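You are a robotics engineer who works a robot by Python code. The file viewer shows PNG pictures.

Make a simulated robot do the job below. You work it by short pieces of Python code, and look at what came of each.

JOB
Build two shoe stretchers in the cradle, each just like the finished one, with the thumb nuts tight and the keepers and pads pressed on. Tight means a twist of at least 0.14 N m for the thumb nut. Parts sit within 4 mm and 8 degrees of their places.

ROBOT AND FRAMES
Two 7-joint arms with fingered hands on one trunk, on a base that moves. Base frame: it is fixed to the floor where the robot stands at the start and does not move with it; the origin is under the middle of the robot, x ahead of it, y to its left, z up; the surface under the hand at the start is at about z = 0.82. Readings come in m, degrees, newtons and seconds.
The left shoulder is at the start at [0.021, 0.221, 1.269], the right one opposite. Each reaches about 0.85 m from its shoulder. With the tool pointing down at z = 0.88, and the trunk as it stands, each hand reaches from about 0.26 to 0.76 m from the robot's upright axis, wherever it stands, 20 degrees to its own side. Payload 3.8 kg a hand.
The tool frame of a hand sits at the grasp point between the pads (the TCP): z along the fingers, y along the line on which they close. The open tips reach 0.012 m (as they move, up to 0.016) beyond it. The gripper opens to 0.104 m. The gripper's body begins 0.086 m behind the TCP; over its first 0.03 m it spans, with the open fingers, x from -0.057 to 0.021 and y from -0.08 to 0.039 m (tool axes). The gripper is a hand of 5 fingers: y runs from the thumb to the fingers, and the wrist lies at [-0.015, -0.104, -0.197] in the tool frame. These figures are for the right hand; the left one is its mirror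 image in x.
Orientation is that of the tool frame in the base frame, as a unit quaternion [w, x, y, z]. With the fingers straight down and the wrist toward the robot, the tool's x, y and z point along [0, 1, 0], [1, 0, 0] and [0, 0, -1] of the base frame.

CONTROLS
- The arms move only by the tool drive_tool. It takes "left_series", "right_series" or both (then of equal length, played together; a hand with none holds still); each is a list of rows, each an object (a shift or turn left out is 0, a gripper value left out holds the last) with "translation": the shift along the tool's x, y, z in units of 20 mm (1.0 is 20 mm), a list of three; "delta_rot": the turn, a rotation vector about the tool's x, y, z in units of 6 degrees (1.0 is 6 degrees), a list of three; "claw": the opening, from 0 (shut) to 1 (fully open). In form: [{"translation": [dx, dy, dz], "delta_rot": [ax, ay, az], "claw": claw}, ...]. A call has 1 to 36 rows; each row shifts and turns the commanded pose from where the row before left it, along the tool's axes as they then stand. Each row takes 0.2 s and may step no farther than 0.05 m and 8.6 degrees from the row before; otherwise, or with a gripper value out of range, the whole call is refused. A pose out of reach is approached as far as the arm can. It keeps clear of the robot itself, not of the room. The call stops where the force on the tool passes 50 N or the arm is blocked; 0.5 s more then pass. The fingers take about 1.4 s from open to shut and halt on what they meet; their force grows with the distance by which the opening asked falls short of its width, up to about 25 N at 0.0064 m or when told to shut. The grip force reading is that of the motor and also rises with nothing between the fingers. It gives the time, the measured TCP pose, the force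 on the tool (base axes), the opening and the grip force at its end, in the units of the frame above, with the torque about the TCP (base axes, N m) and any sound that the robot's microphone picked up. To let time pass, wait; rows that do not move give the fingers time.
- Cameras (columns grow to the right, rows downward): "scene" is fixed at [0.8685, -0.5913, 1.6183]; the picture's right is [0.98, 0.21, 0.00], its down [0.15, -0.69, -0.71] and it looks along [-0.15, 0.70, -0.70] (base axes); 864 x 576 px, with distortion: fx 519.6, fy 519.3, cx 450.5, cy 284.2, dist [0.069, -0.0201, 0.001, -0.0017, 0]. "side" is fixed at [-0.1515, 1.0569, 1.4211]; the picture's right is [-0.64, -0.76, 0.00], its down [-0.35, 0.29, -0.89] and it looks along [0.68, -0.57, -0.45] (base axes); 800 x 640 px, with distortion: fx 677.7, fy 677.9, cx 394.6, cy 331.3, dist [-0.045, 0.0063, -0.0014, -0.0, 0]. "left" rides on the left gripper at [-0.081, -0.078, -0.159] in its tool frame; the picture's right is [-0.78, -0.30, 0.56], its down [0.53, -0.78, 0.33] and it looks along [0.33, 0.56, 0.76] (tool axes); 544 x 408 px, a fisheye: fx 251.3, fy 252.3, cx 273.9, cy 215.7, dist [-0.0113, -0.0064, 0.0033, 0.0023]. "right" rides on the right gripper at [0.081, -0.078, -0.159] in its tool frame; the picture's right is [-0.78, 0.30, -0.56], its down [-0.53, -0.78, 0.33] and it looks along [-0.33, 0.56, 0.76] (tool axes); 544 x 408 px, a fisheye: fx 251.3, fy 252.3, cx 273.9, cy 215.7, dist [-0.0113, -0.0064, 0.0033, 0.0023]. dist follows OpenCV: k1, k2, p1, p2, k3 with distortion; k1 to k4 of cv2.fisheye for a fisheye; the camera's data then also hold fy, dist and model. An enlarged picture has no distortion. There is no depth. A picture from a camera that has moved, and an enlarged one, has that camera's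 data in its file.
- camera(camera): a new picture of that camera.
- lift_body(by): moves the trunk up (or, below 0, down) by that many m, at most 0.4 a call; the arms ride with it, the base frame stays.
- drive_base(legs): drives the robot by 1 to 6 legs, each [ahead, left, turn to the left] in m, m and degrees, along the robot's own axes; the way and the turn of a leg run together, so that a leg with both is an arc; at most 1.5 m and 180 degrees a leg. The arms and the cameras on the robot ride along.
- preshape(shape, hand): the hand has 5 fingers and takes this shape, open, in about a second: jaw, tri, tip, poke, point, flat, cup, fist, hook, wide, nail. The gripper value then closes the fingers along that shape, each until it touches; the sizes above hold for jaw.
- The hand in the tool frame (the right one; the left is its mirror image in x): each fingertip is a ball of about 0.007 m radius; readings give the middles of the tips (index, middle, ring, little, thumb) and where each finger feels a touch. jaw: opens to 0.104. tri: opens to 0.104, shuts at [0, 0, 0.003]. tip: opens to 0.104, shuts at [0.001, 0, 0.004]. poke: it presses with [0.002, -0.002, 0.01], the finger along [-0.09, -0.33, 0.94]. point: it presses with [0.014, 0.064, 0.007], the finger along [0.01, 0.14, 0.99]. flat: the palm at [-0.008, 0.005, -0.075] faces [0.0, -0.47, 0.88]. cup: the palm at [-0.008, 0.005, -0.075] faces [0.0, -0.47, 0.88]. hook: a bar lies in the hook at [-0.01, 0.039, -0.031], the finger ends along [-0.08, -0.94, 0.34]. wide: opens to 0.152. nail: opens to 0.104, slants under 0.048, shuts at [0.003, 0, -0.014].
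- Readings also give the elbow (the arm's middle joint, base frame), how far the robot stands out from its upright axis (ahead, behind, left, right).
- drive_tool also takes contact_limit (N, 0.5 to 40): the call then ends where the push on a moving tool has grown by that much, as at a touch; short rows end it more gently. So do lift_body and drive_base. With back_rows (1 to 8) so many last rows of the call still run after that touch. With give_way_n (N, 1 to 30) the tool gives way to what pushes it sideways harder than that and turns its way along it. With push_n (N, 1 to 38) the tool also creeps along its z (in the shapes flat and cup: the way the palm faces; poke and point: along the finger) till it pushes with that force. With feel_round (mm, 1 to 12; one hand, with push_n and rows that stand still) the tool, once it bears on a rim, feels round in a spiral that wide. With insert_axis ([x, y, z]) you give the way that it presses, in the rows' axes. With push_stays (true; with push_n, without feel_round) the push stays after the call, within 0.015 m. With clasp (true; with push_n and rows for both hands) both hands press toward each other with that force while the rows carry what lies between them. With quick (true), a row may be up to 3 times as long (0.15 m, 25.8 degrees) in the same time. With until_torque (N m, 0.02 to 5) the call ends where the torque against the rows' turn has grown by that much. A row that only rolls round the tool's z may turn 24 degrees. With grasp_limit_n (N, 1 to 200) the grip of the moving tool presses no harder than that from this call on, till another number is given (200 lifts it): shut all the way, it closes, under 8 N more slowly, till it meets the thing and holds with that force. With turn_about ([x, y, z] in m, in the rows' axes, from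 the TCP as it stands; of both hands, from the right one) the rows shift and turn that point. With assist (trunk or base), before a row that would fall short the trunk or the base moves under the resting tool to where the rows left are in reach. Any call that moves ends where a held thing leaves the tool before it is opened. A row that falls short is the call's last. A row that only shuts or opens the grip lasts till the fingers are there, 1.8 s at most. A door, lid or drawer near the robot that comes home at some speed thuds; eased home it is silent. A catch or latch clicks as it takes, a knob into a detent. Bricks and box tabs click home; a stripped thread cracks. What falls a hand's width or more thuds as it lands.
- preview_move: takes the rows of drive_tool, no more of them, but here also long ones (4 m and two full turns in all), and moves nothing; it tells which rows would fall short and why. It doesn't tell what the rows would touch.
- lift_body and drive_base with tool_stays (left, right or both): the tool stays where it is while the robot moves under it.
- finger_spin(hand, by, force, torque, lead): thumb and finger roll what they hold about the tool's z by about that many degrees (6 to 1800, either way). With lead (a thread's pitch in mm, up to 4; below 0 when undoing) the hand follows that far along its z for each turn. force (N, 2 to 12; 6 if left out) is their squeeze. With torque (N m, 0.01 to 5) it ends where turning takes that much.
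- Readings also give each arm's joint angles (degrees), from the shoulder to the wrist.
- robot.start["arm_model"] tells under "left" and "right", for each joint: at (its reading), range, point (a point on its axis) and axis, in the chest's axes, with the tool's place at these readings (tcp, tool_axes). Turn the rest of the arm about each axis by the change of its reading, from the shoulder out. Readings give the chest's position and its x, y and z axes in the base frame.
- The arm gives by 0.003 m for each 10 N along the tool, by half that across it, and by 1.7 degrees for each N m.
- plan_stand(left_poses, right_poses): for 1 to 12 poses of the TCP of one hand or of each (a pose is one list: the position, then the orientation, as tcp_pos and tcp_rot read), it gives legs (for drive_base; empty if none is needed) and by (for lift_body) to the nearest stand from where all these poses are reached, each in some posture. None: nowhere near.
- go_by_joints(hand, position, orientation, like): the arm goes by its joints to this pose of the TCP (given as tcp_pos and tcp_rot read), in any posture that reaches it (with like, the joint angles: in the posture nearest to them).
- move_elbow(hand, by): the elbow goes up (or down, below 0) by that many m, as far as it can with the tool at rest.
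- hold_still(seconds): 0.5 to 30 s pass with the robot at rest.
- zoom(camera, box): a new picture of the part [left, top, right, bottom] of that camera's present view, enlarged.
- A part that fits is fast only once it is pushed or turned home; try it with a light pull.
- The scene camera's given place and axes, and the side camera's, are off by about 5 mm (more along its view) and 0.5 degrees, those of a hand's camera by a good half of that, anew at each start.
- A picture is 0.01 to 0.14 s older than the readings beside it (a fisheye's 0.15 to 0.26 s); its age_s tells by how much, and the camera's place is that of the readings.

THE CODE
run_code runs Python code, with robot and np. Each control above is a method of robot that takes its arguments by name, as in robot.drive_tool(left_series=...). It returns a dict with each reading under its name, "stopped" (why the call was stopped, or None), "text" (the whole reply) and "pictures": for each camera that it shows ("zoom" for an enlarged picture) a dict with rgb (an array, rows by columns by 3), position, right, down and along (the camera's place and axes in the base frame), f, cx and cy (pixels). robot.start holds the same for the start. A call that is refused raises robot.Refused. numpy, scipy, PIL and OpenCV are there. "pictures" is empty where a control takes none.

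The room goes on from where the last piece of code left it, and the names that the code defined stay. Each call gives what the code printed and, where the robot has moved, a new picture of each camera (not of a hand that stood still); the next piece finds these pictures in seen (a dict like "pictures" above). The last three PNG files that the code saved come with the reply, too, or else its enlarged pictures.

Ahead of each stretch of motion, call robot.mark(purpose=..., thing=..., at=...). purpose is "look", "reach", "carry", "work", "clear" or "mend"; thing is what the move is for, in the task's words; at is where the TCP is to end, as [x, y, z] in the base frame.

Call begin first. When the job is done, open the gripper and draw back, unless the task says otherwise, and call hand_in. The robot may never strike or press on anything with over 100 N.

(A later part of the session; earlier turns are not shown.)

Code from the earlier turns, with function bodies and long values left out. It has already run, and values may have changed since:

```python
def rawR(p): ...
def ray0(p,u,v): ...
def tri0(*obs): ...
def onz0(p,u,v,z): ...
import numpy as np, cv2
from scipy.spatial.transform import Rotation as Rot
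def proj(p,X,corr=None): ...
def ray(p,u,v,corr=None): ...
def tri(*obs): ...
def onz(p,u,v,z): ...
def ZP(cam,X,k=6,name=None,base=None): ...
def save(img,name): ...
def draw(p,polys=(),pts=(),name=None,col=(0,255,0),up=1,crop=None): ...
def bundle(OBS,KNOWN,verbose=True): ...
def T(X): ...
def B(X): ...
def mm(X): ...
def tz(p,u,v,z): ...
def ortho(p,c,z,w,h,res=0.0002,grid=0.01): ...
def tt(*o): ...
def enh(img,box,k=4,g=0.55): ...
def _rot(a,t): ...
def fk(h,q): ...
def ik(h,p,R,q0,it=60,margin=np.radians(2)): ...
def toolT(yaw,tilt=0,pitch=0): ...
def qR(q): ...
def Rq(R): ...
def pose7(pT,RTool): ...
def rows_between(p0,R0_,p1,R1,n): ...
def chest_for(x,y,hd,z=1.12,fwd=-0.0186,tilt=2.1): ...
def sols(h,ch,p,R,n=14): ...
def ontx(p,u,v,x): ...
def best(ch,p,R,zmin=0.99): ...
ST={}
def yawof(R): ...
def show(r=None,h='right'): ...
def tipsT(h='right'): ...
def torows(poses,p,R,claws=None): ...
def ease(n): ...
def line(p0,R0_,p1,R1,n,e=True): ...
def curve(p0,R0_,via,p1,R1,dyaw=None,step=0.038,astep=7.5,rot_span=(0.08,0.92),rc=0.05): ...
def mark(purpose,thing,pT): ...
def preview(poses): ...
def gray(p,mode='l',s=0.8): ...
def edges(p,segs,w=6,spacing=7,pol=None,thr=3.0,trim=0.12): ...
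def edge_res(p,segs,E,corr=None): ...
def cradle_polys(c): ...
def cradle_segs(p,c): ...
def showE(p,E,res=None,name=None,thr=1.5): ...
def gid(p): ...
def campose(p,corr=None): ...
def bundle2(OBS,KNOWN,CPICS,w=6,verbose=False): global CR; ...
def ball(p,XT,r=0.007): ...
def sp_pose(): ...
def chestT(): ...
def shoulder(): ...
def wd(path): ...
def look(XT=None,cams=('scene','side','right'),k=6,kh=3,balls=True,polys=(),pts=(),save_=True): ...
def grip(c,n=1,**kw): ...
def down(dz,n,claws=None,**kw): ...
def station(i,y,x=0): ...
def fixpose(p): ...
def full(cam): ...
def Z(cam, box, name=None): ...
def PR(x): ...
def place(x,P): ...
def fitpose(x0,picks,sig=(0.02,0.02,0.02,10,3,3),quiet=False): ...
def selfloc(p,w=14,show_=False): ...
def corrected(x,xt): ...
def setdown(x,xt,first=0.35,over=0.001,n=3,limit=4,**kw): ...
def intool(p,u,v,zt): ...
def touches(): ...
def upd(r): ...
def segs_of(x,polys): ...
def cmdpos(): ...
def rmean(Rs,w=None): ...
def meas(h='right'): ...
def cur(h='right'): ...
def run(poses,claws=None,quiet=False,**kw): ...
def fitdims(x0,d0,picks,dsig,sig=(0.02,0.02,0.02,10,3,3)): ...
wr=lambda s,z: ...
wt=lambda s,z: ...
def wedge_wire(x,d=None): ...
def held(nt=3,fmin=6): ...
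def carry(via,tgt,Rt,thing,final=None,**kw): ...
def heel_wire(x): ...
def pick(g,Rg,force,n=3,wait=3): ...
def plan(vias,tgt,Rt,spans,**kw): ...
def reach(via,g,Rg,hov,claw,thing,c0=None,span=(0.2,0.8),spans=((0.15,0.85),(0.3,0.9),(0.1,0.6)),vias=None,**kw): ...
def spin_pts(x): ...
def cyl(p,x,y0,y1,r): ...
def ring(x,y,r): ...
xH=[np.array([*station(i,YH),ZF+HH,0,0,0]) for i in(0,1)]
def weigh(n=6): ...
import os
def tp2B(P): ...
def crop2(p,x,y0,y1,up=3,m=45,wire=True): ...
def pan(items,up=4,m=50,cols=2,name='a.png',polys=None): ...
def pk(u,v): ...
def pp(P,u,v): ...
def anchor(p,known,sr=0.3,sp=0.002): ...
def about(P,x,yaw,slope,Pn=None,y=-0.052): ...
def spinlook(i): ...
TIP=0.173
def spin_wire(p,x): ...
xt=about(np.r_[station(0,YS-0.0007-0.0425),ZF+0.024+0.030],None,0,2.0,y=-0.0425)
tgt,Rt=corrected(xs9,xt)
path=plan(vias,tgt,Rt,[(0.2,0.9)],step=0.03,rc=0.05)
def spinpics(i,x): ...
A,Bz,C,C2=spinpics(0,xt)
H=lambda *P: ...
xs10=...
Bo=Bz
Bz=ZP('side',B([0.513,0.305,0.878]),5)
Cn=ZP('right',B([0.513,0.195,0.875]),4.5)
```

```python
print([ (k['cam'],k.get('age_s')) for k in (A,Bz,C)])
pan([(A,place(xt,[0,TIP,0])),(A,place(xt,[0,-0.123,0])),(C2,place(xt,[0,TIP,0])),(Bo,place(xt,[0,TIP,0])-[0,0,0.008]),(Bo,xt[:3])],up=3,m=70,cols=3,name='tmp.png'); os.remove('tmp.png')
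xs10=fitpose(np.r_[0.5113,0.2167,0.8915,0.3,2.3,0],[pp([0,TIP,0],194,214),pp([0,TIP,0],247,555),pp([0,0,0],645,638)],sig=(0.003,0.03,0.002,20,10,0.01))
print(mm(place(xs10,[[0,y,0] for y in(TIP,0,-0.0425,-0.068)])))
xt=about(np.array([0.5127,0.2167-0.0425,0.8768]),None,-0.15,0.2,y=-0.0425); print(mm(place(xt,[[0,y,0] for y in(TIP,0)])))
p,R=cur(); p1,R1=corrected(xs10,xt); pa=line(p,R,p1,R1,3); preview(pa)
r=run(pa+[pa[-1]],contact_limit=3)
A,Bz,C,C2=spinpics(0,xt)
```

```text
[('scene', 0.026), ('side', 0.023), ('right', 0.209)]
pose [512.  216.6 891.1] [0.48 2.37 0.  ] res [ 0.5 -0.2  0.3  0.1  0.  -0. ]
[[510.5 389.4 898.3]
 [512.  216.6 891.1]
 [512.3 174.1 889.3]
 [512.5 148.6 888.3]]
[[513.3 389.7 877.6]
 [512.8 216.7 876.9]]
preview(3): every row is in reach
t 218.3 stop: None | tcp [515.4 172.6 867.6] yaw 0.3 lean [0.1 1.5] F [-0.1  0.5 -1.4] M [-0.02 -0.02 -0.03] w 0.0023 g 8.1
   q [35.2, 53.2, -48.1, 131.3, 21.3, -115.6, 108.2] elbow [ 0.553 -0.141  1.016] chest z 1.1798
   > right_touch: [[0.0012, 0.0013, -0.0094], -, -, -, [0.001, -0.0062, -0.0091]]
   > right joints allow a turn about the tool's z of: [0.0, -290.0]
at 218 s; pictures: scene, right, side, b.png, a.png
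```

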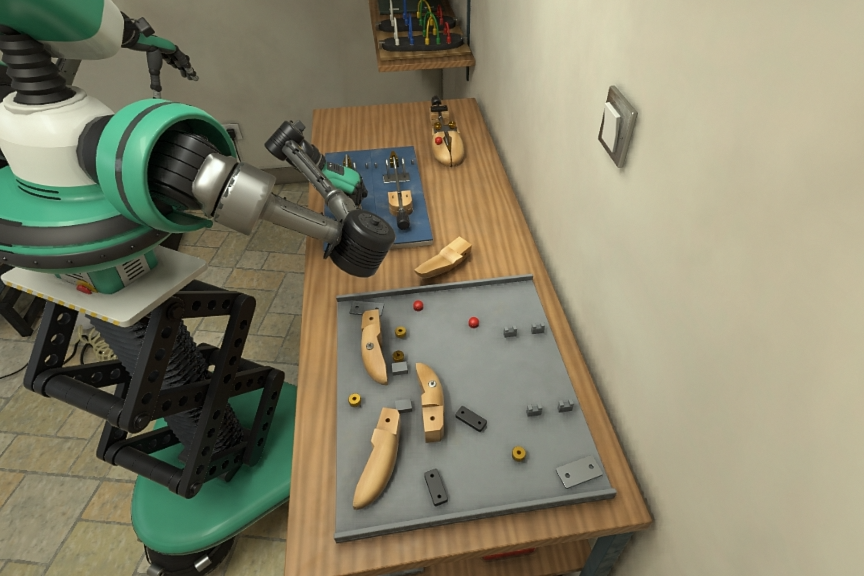

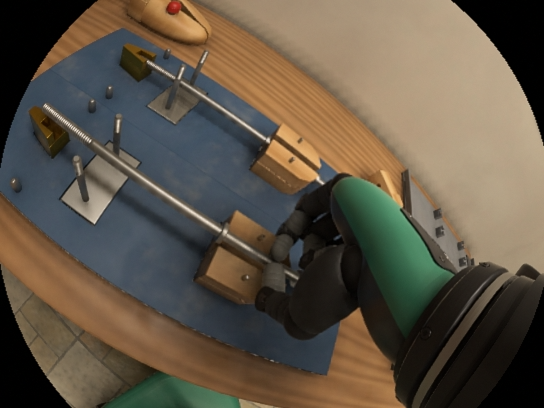

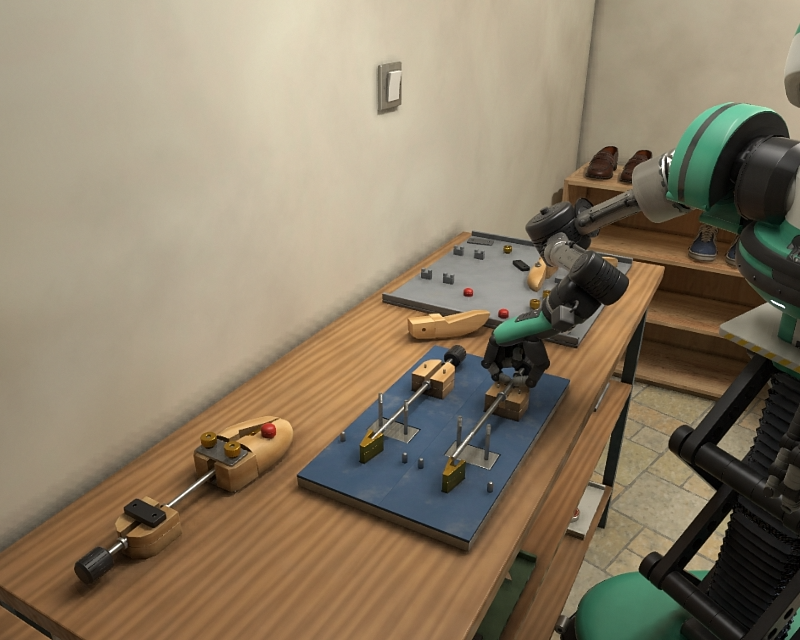

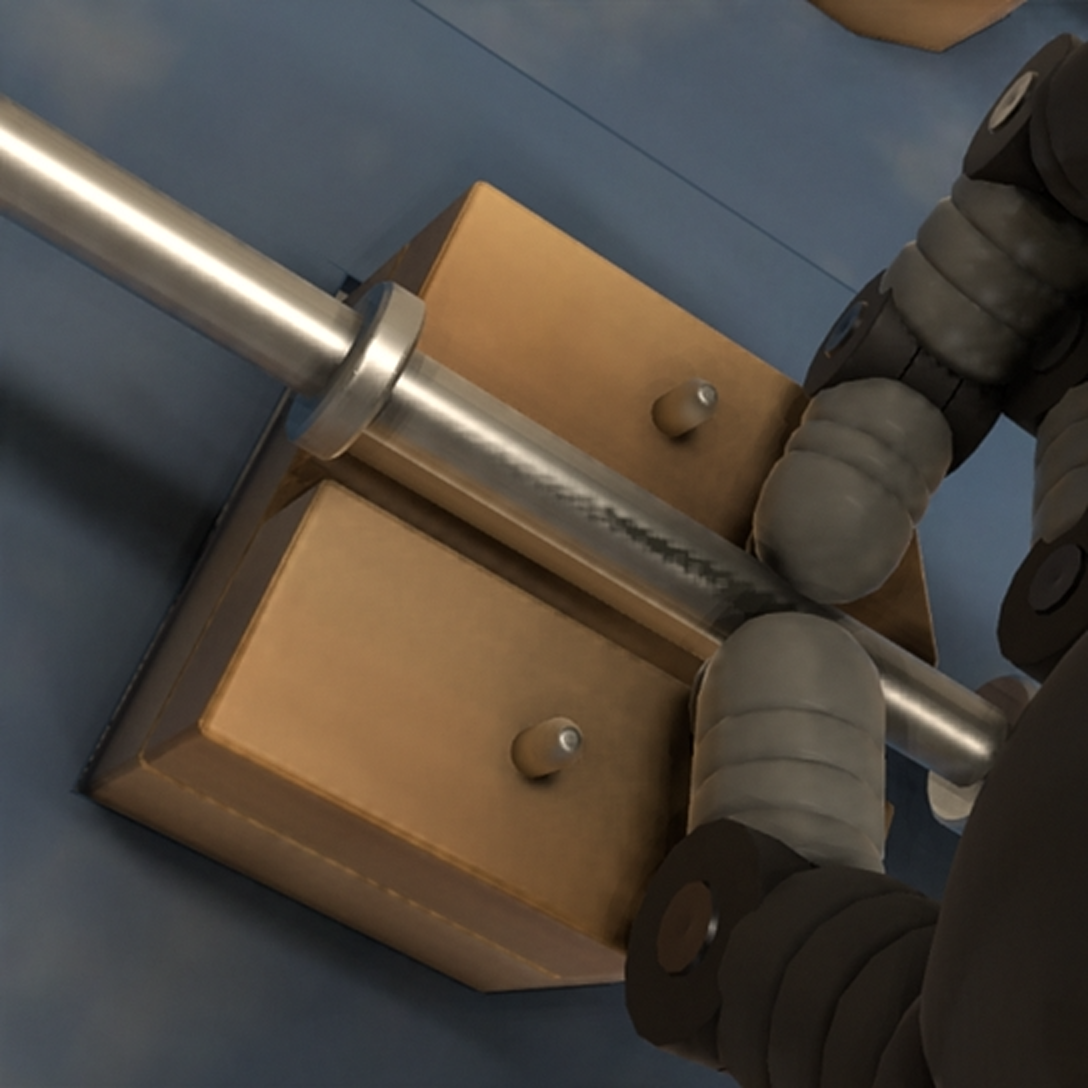

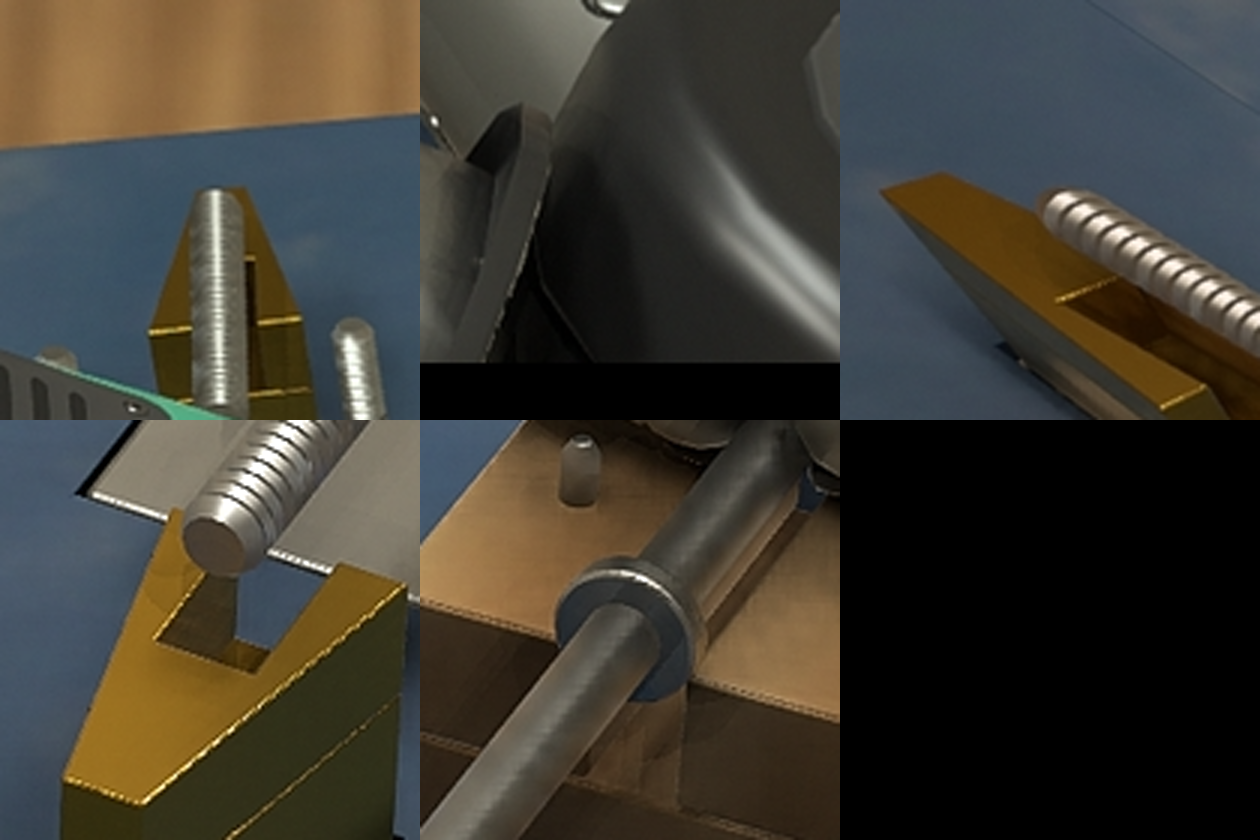

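```python
anchor(C,[(H(0.0275,0,0),239,89.5),(H(-0.0275,0,0),99,364),(H(-0.005,0,0),162.5,239),(H(0.017,-0.0256,0.0073),353,196.5),(H(-0.017,-0.0256,0.0073),284.5,370)])
xs11=fitpose(xt,[pp([0,TIP,0],214,204),pp([0,TIP,0],213,545),pp([0,0,0],630,629)],sig=(0.002,0.03,0.002,20,10,0.01))
print(mm(place(xs11,[[0,y,0] for y in(TIP,0,-0.0425,-0.068)])), 'hand',proj(C,B(xs11[:3])),'seen',178,185)
print('slot end',mm(tz(*pk(156,641),0.8681)),mm(tz(*pk(254,674),0.8681)),'collar by hand cam',mm(tz(C,178,185,xs11[2])))
```

```text
anchor [ 0.15 -0.   -0.17] [ 1.2 -0.8  0.6] res [-0.4 -0.4  0.4 -0.1 -0.   0.4 -0.  -0.1 -0.1  0.1]
pose [513.1 216.6 877.1] [-0.19  0.6   0.  ] res [ 0.3 -0.1  0.2  0.1  0.   0. ]
[[513.6 389.6 878.9]
 [513.1 216.6 877.1]
 [512.9 174.1 876.6]
 [512.9 148.6 876.3]] hand [174.2628 195.7982] seen 178 185
slot end [517.9 391.3 868.1] [508.5 391.3 868.1] collar by hand cam [515.1 216.9 877.1]
at 218 s; pictures: none, as the robot has not moved
```

```python
r=upd(robot.hold_still(seconds=0.5)); show()
A,Bz,C,C2=spinpics(0,xt)
```

```text
t 218.8 stop: None | tcp [515.4 172.6 867.6] yaw 0.3 lean [0.1 1.5] F [ 0.2  0.  -0.9] M [0.01 0.01 0.05] w 0.0023 g 8.2
   q [35.2, 53.3, -48.1, 131.3, 21.3, -115.6, 108.2] elbow [ 0.553 -0.141  1.016] chest z 1.1798
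at 219 s; pictures: scene, side, b.png, a.png
```

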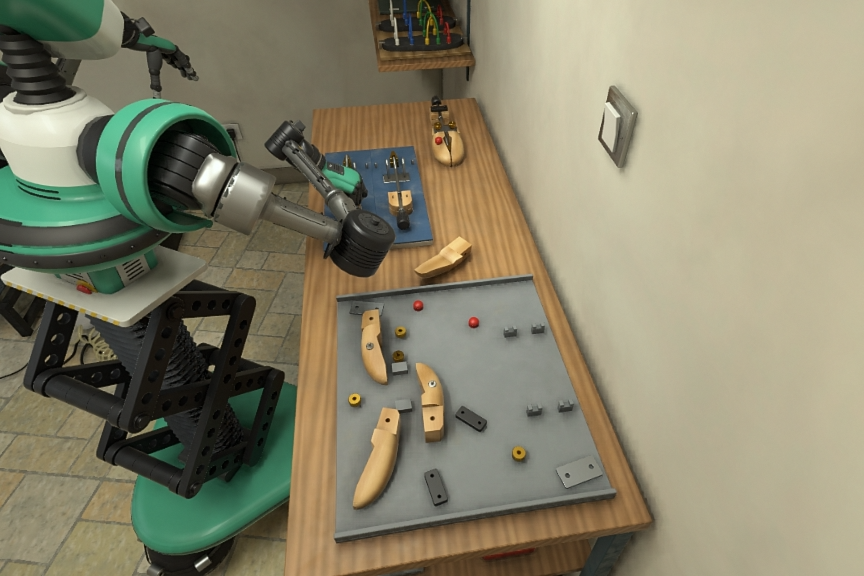

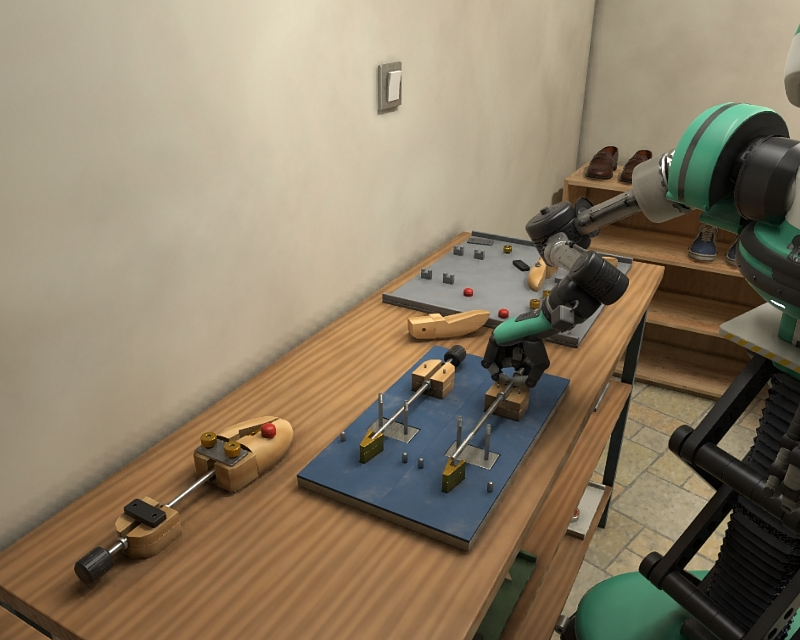

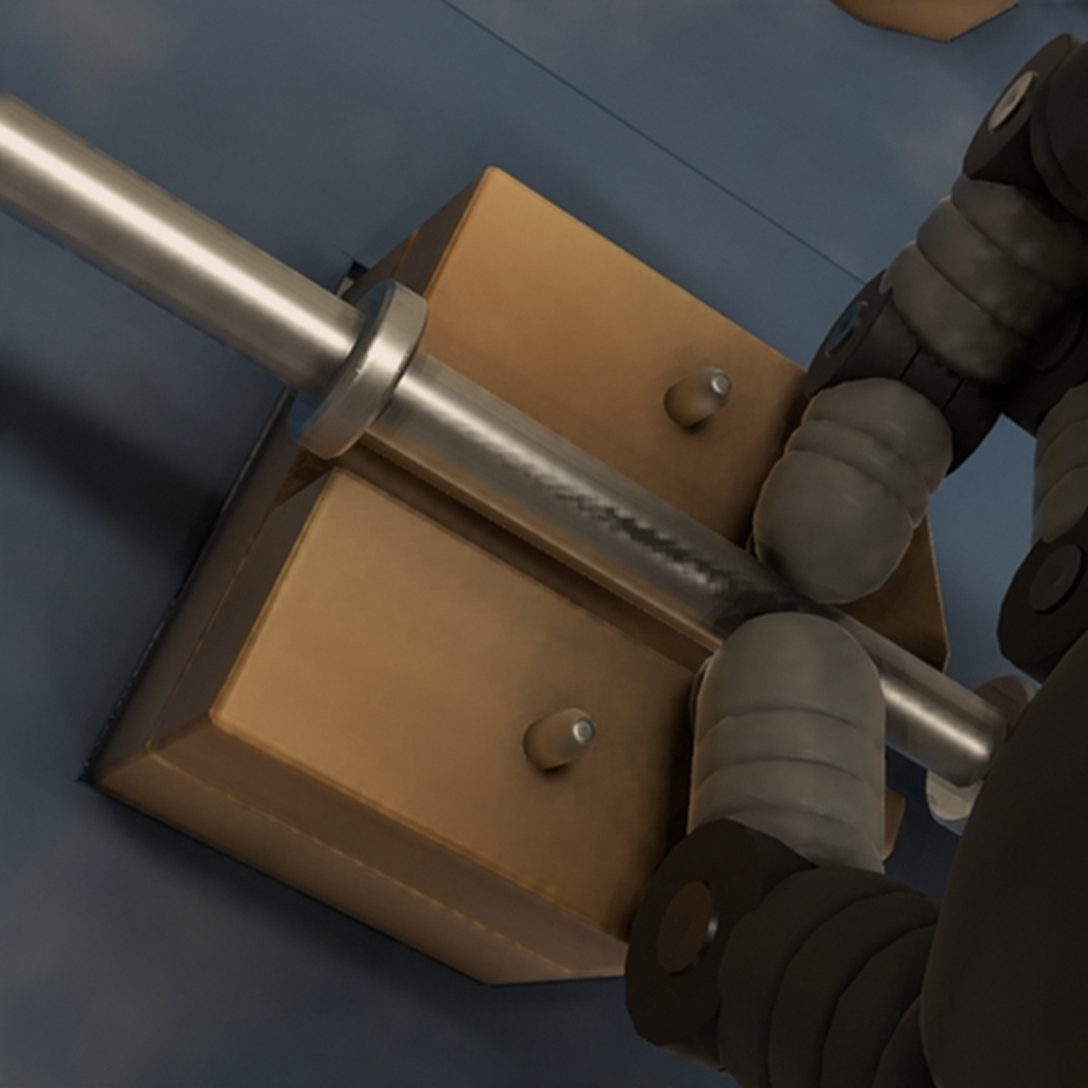

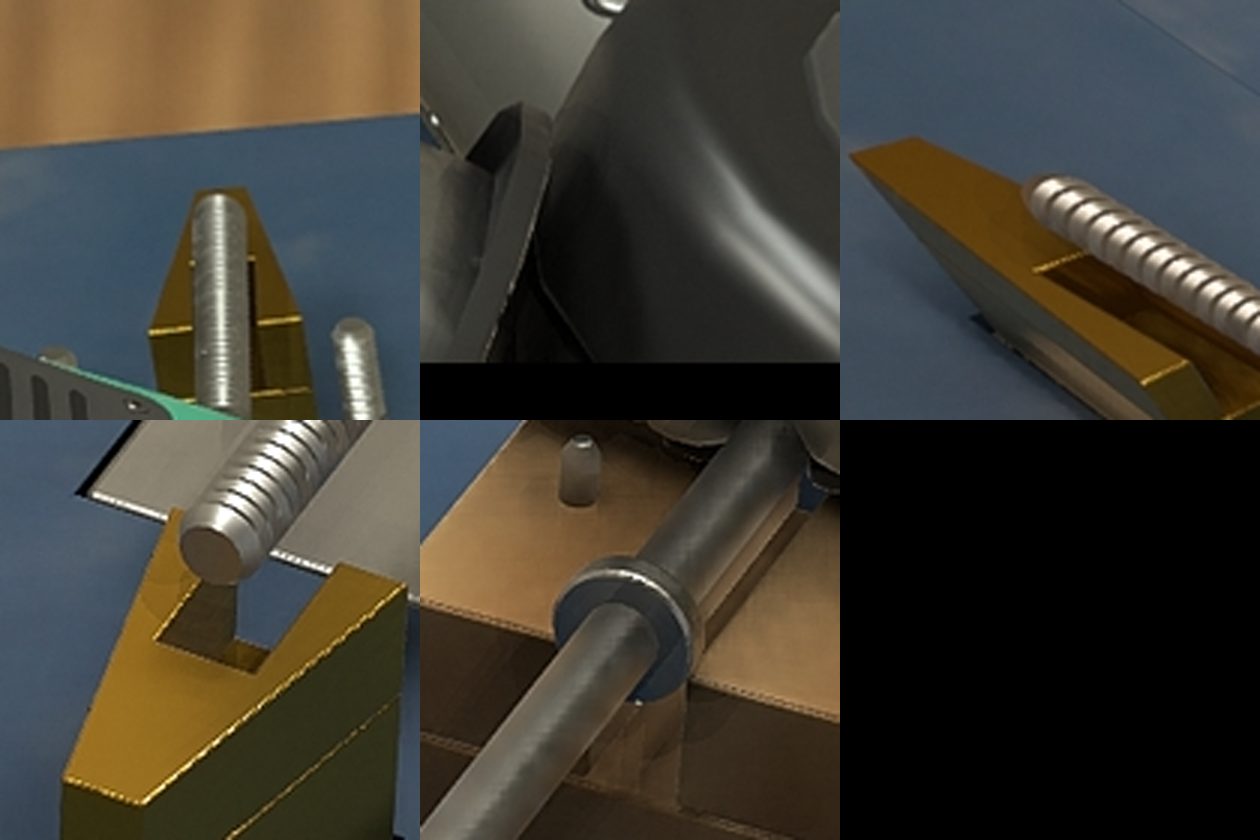

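```python
p,R=cur(); mark('clear','spindle',p+[0,0,0.03])
r=grip(0.17,n=1,quiet=True)
r=run(line(p,R,p+[0.002,-0.002,0.024],R,2))
A,Bz,C=spinlook(0)
```

```text
t 221.1 stop: None | tcp [517.5 170.4 891.4] yaw 0.3 lean [0.  1.5] F [-0.1  0.  -0.3] M [-0.04 -0.01  0.03] w 0.0173 g 0.1
   q [46.5, 58.1, -56.1, 132.9, 30.2, -115.3, 113.4] elbow [ 0.573 -0.137  1.053] chest z 1.1785
   > right joints allow a turn about the tool's z of: [0.0, -290.0]
at 221 s; pictures: scene, right, side, b.png, a.png
```

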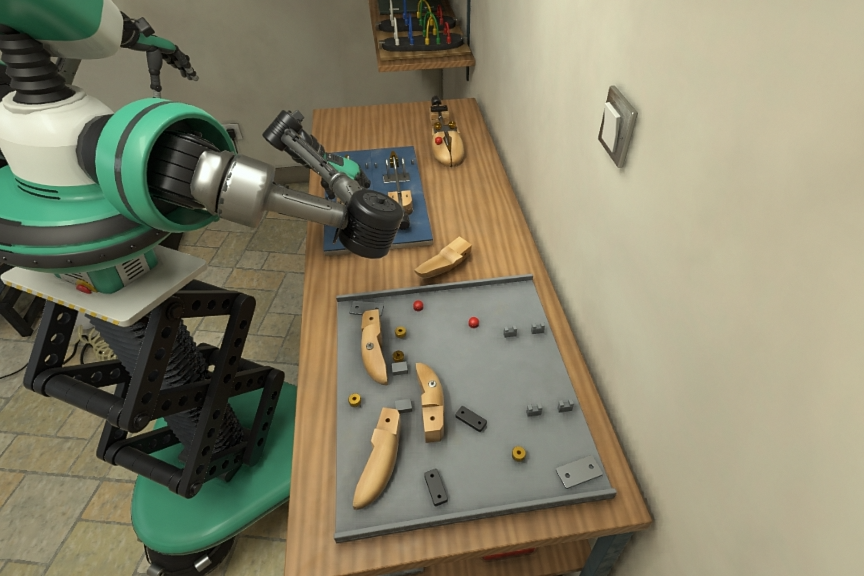

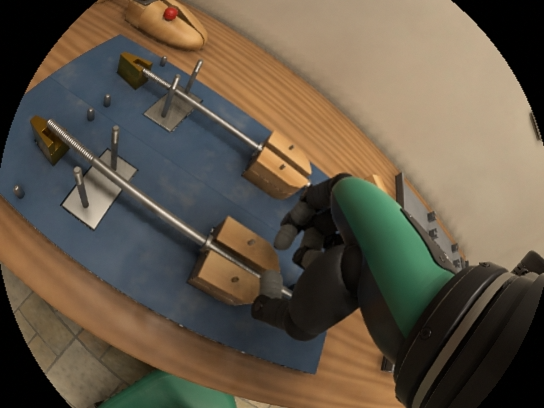

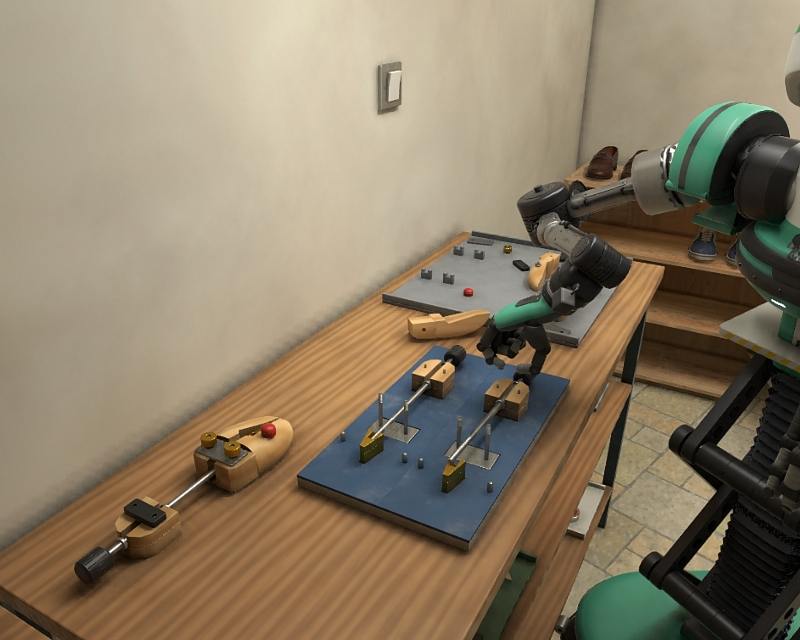

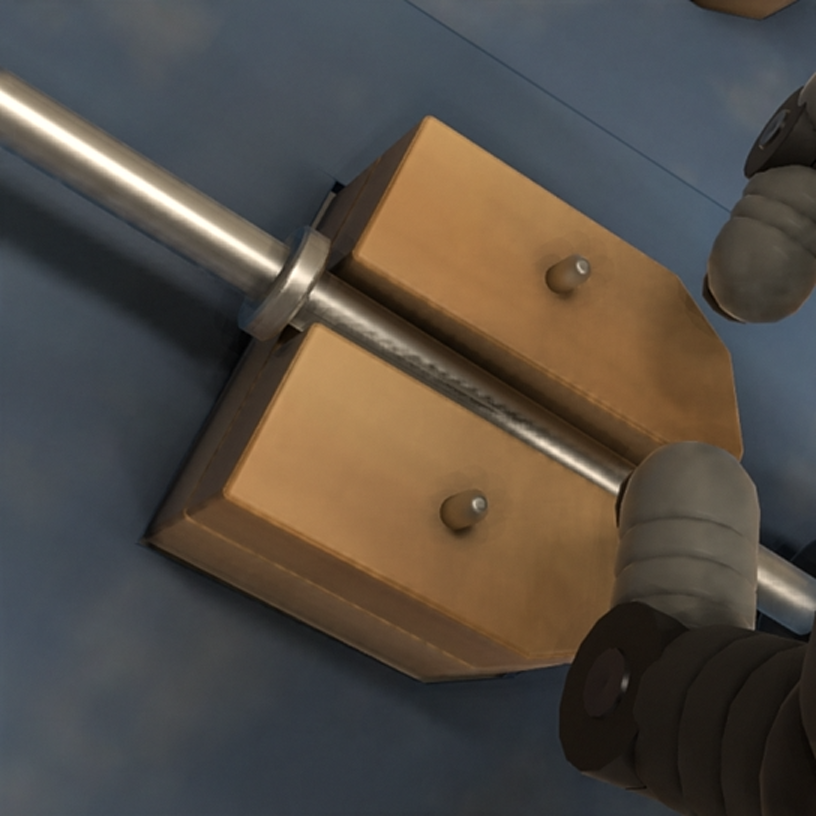

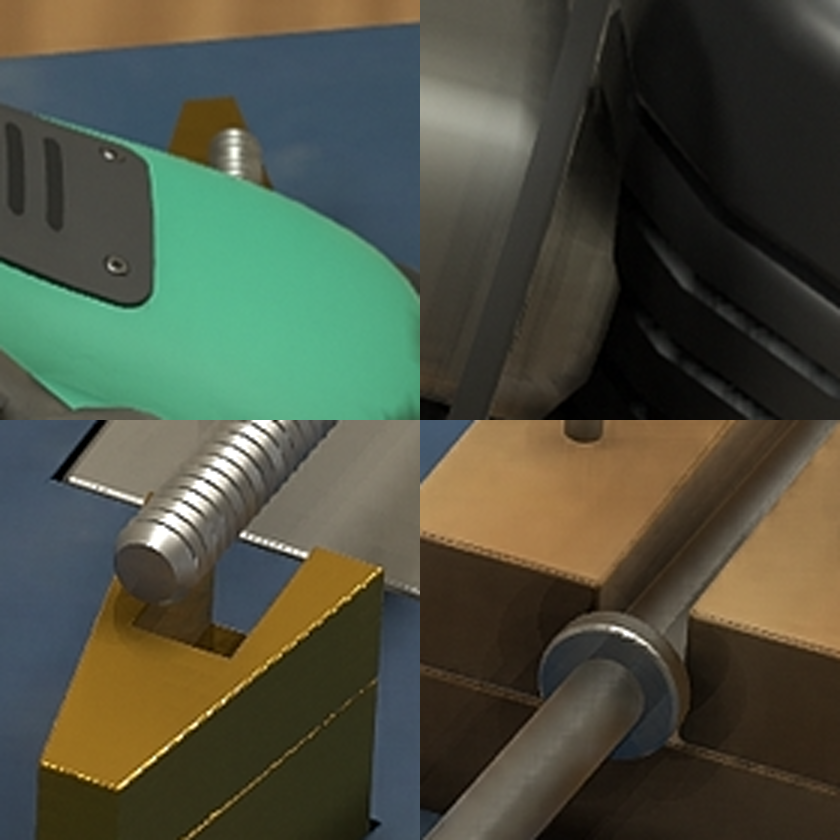

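```python
xs12=fitpose([0.514,0.217,0.864,-1,3,0],[pp([0,TIP,0],233,143),pp([0,TIP,0],142,570),pp([0,0,0],613,687)],sig=(0.002,0.03,0.001,20,10,0.01))
print(mm(place(xs12,[[0,y,0] for y in(TIP,0.068,0,-0.068)])))
print('slot end corners',mm(tz(*pk(132,625),0.8681)),mm(tz(*pk(230,658),0.8681)))
P=place(xs12,[0,0.068,0]); p,R=cur()
Rg=toolT(4,3.0,0); g=P+[-0.0015,0,-0.001]-Rg@[0.0033,0,-0.0135]
pa=curve(p,R,[g+[0,-0.02,0.038]],g,Rg,step=0.028,rc=0.03); preview(pa); print(mm(g),[mm(q[0]).tolist() for q in pa]); print(np.round(np.array(ST['right_fingertips'])*1000,1).tolist())
```

```text
pose [514.6 217.6 862.9] [-0.98  3.48  0.  ] res [ 0.6 -0.5  0.3  0.3  0.2 -0.4]
[[517.6 390.2 873.4]
 [515.8 285.4 867. ]
 [514.6 217.6 862.9]
 [513.5 149.7 858.8]]
slot end corners [517.9 391.2 868.1] [508.6 391.2 868.1]
preview(6): every row is in reach
[514.5 282.9 852.4] [[517.0, 185.5, 891.2], [516.3, 208.5, 891.0], [515.4, 235.5, 890.6], [514.6, 261.1, 883.1], [514.5, 275.8, 865.7], [514.5, 282.9, 852.4]]
[[3.7, 15.7, -12.7], [-8.1, -4.1, -47.1], [-25.2, -6.7, -54.9], [-36.1, -8.2, -60.9], [3.2, -17.7, -16.0]]
at 221 s; pictures: scene, side
```

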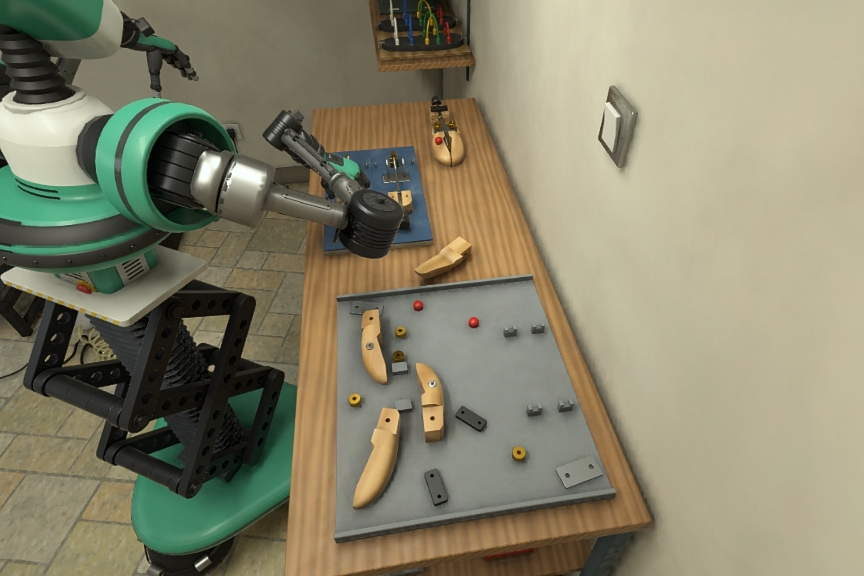

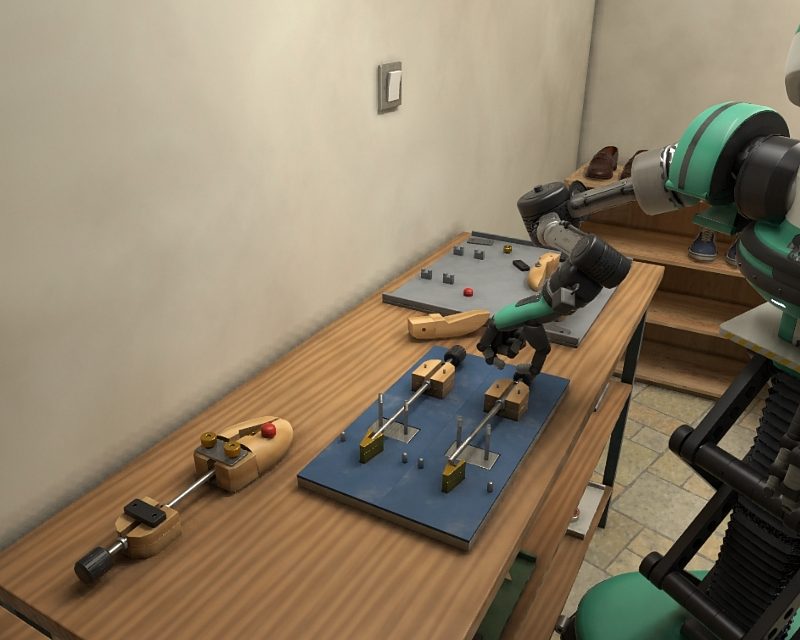

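```python
g2=g+[0,-0.0006,0]; g2[0]=0.5085
mark('mend','spindle',g2)
r=run(pa,quiet=True); p,R=cur(); print(mm(p))
r=run(line(p,R,g2,Rg,3),contact_limit=2.5)
Bz=ZP('side',B([0.513,0.33,0.87]),5,'a.png'); C=ZP('right',B([0.513,0.33,0.865]),3,'b.png')
```

```text
[514.8 282.9 852.7]
t 224.0 stop: None | tcp [508.6 282.3 852.6] yaw 4.0 lean [-0.  3.] F [-0.4 -0.  -0.1] M [-0.01 -0.02 -0.03] w 0.0173 g 0.0
   q [54.3, 39.6, -64.3, 110.3, 23.0, -108.7, 108.4] elbow [ 0.548 -0.045  1.025] chest z 1.1786
   > right joints allow a turn about the tool's z of: [60.0, -270.0]
at 224 s; pictures: scene, right, side, a.png, b.png
```

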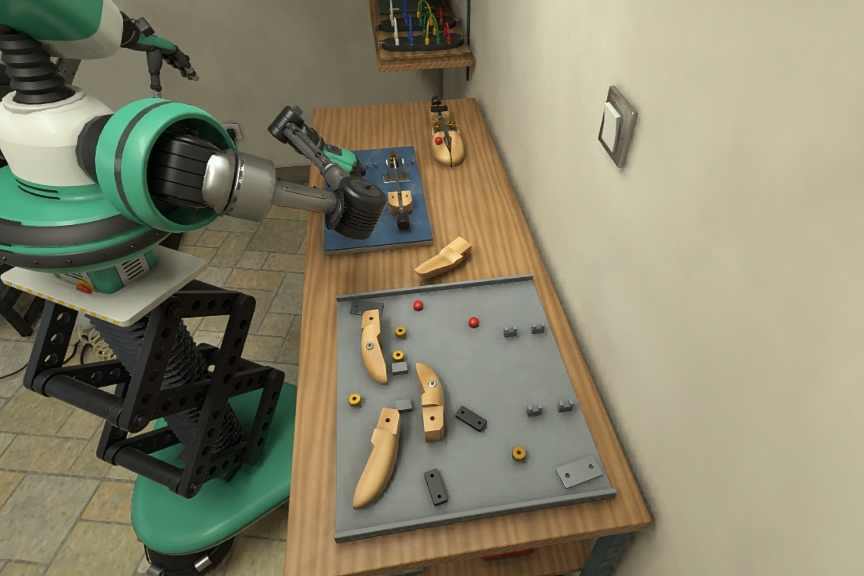

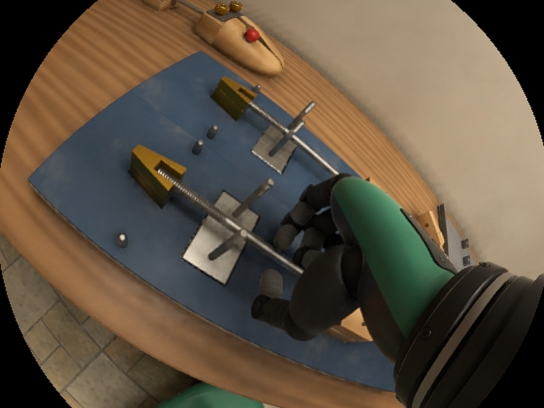

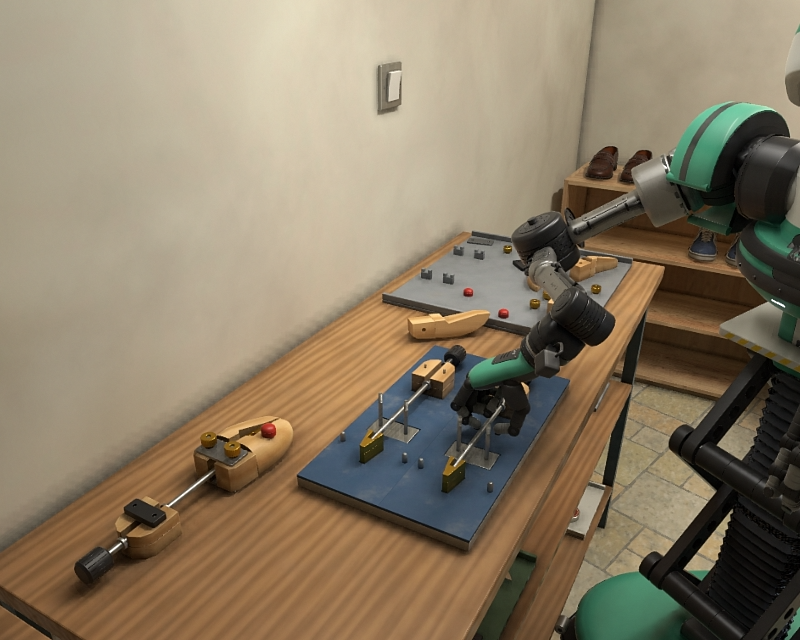

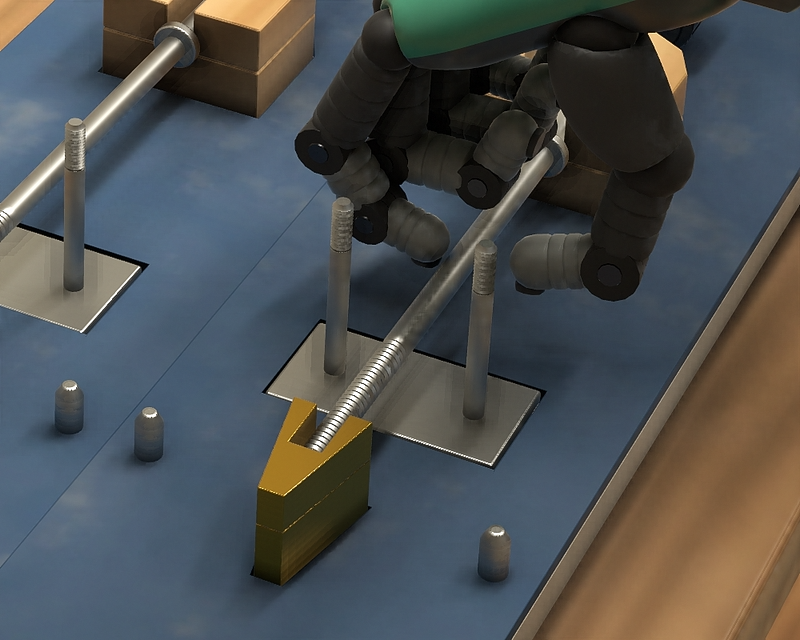

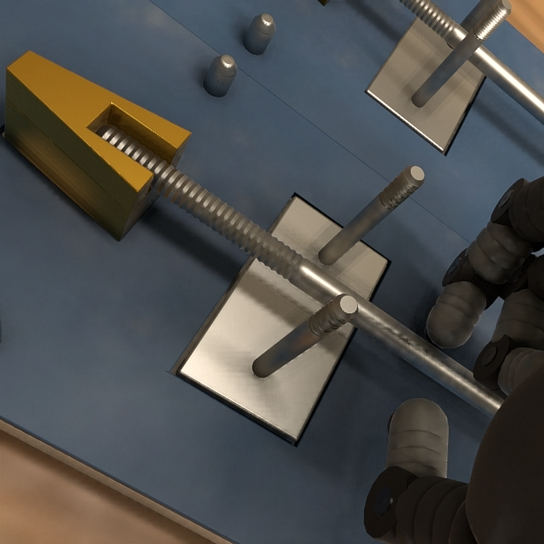

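```python
Ds=ZP('scene',B([0.71,-0.01,0.845]),6,'a.png'); Dd=ZP('side',B([0.71,-0.01,0.845]),6,'b.png')
Cs=ZP('scene',B([0.59,-0.43,0.85]),4.5,'c.png')
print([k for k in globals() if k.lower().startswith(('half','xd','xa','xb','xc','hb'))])
```

```text
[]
at 224 s; pictures: a.png, b.png, c.png
```

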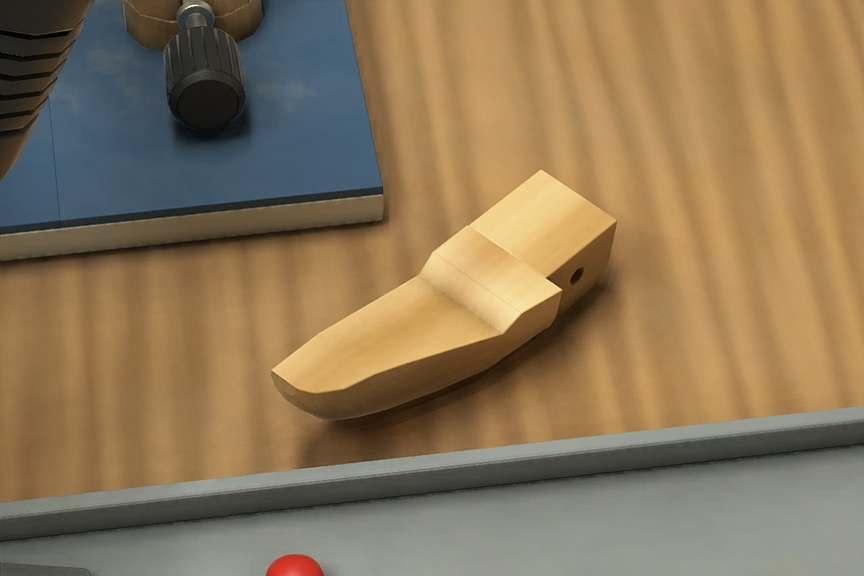

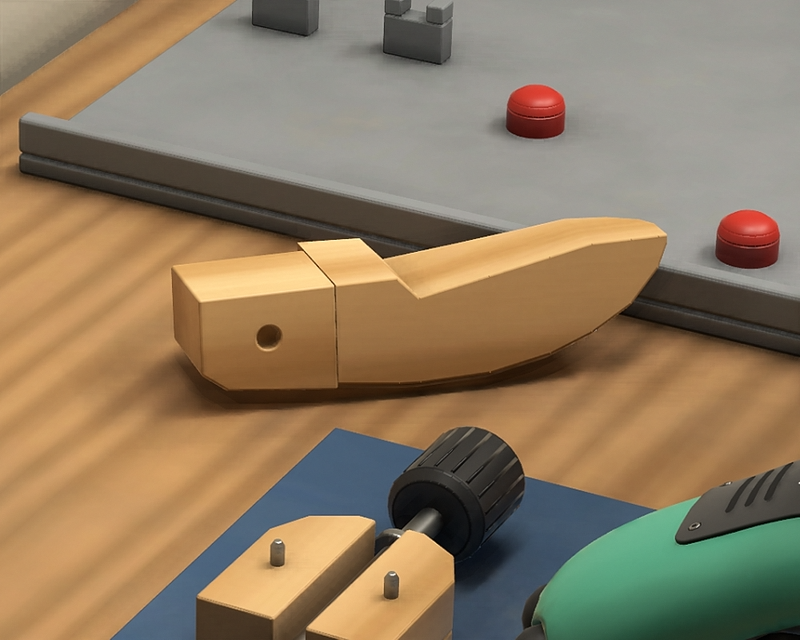

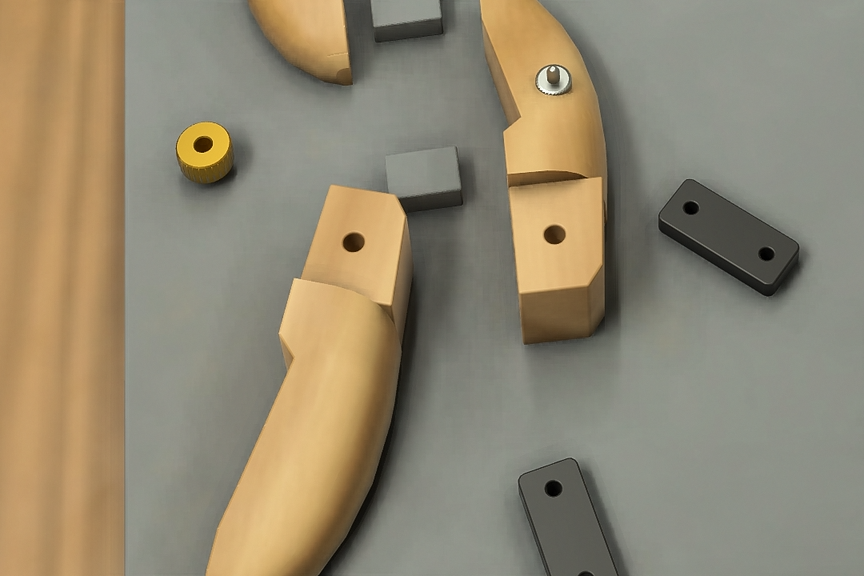

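```python
pr={'rib':((542,169),(200,303)),'rit':((617,221),(171,266)),'fib':((469,225),(334,287)),'fit':((548,278),(303,252)),'step':((562,290),(298,243)),'n1b':((434,252),(400,279)),'n2b':((418,275),(419,298)),'n1t':((523,314),(360,238)),'toe':((271,372),(667,237))}
Q={}
for k,(s,d) in pr.items():
    X,e=tri((Ds,*s),(Dd,*d)); Q[k]=T(X); print(k,mm(Q[k]),e)
ez=(Q['rit']-Q['rib'])+(Q['fit']-Q['fib']); ez/=np.linalg.norm(ez)
ey=(Q['fib']-Q['rib'])+(Q['fit']-Q['rit']); ey-=ez*(ey@ez); ey/=np.linalg.norm(ey); ex=np.cross(ey,ez); RD=np.array([ex,ey,ez]).T; print(np.round(RD,3))
def onplane(p,u,v,P0,n):
    o,d=ray(p,u,v); o,d=T(o),T(d); return o+d*((P0-o)@n)/(d@n)
O=onplane(Dd,269,337,Q['rib'],ez); print('hole bottom',mm(O))
for k in Q: print(k,mm((Q[k]-O)@RD))
for u,v in [(202,376),(225,390),(338,387),(400,383),(490,373),(548,356),(600,325),(625,305),(660,265),(591,244)]: print('bottom outline',mm((onplane(Dd,u,v,O,ez)-O)@RD))
print('top hole',mm((onplane(Ds,577,275,Q['rit'],ez)-O)@RD))
```

```text
rib [758.9  34.1 858.6] [0.4, 0.4]
rit [783.4   6.1 853.3] [0.22, 0.22]
fib [726.5   5.5 859.5] [0.23, 0.23]
fit [751.4 -22.7 854.1] [0.49, 0.49]
step [755.9 -29.  853.4] [0.07, 0.07]
n1b [710.9  -8.6 860.2] [0.68, 0.68]
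n2b [704.9 -12.  853.2] [0.04, 0.04]
n1t [739.4 -40.6 854.2] [0.14, 0.14]
toe [644.8 -67.8 865.2] [0.03, 0.03]
[[ 0.108 -0.75   0.653]
 [-0.092 -0.662 -0.744]
 [ 0.99   0.02  -0.141]]
hole bottom [740.9  20.9 845.1]
rib [ 14.1 -22.    0. ]
rit [ 14.1 -21.9  37.5]
fib [14.1 21.3 -0. ]
fit [14.1 21.2 38. ]
step [14.4 21.9 45.7]
n1b [14.4 42.3  0.1]
n2b [ 7.2 48.9 -0.2]
n1t [14.6 42.  43.4]
toe [ 17.7 131.1   0.4]
bottom outline [-10.3 -22.   -0. ]
bottom outline [-15.8 -14.8  -0. ]
bottom outline [-19.3  21.8  -0. ]
bottom outline [-20.5  42.1   0. ]
bottom outline [-20.8  71.7  -0. ]
bottom outline [-17.4  91.1  -0. ]
bottom outline [ -9.  108.5  -0. ]
bottom outline [ -3.3 116.9  -0. ]
bottom outline [  8.7 128.6  -0. ]
bottom outline [ 18.4 105.7  -0. ]
top hole [ 0.  -0.4 37.5]
at 224 s; pictures: none, as the robot has not moved
```

```python
open('lib12.py','w').write('''
HB=np.array([(14.2,-22),(-10.3,-22),(-15.8,-14.8),(-19.3,21.8),(-20.5,42),(-20.8,71.7),(-17.4,91),(-9,108.5),(-3.3,117),(8.7,128.6),(17.7,131),(18.4,105.7),(7.2,49),(14.4,42.3),(14.2,-22)])*0.001
def half_pts(s=1):
    """s=1 plain half (inner face +x), s=-1 pad half"""
    bot=np.c_[HB,np.zeros(len(HB))]; top=np.array([(14.2,-22,38),(-10.3,-22,38),(-15.8,-14.8,38),(-19.3,21.5,38),(14.2,21.5,38),(14.2,-22,38)])*0.001
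    t=np.linspace(0,2*np.pi,25); hole=np.c_[0.004*np.cos(t),0.004*np.sin(t),0.038+0*t]
    step=np.array([(14.2,21.5,38),(14.4,21.9,45.7),(14.5,42,43.4)])*0.001
    out=[bot,top,hole,step]+[np.array([a,a*[1,1,0]]) for a in top[:4]]
    return [P*[s,1,1] for P in out]
def half_wire(x,s=1): return [B(place(x,P)) for P in half_pts(s)]
def xof(O,Rm): return np.r_[O,Rot.from_matrix(Rm).as_euler('ZXY',degrees=True)]
def toolof(x,rel): return place(x,rel[0]),PR(x)@rel[1]
def relof(x,p=None,R=None):
    if p is None: p,R=cur()
    return PR(x).T@(p-x[:3]),PR(x).T@R
def pv(poses):
    """preview of a long chain, thinned"""
    p,R=cur(); k=int(np.ceil(len(poses)/35)); ps=poses[k-1::k]+[poses[-1]]
    r=robot.preview_move(right_series=torows(ps,p,R)); print('preview(%d):'%len(ps),r['text'].split(chr(10))[0]); return 'every row' in r['text']
''')
exec(open('lib12.py').read())
xD=xof(O,RD); print(mm(xD[:3]),xD[3:])
relD=(np.array([0.010,0.0115,0.0185]),np.array([[0,1,0],[0,0,-1],[-1,0,0.]]).T)
g,Rg=toolof(xD,relD); print(mm(g),yawof(Rg))
p,R=cur(); ps=p+[0.003,0,0.001]; hv=g-Rg[:,2]*0.04
pa=[(ps,R)]+curve(ps,R,[ps+[0.002,-0.008,0.065],[0.70,0.17,0.925]],hv,Rg,rc=0.05,rot_span=(0.25,0.95))
print(len(pa),wd(pa))
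def rollpath(x0,x1,n,lift=0.008):
    out=[];xs_=[]
    V=np.vstack(half_pts(1))
    for t in ease(n):
        x=x0+(x1-x0)*t; x[2]=0; low=place(x,V)[:,2].min(); x[2]=0.8216-low+0.0006*t+lift*min(1,4*t,4*(1-t)); xs_.append(x)
    return xs_
x1=np.r_[0.835,0.060,0.8356,105,0,-40]
xs_=rollpath(xD,x1,10); rp=[toolof(x,relD) for x in xs_]
print([mm(q[0]).astype(int).tolist() for q in rp]); print(wd(rp))
pv(pa+[(g,Rg)]+rp)
```

```text
[740.9  20.9 845.1] [131.4348   1.1643 -98.107 ]
[745.5  -1.4 852.6] 131.2689539207976
32 [0.4  0.4  0.4  0.39 0.39 0.39 0.38 0.38 0.37 0.37 0.37 0.36 0.35 0.35 0.36 0.37 0.38 0.39 0.41 0.42 0.44 0.45 0.47 0.48 0.5  0.51 0.52 0.54 0.55 0.55 0.55
 0.56]
[[750, 1, 854], [757, 5, 856], [765, 10, 861], [774, 16, 863], [784, 23, 864], [794, 30, 865], [804, 37, 865], [812, 43, 862], [819, 49, 858], [825, 52, 856]]
[0.55 0.55 0.54 0.53 0.53 0.53 0.54 0.56 0.57 0.58]
preview(22): every row is in reach
at 224 s; pictures: scene, side
```

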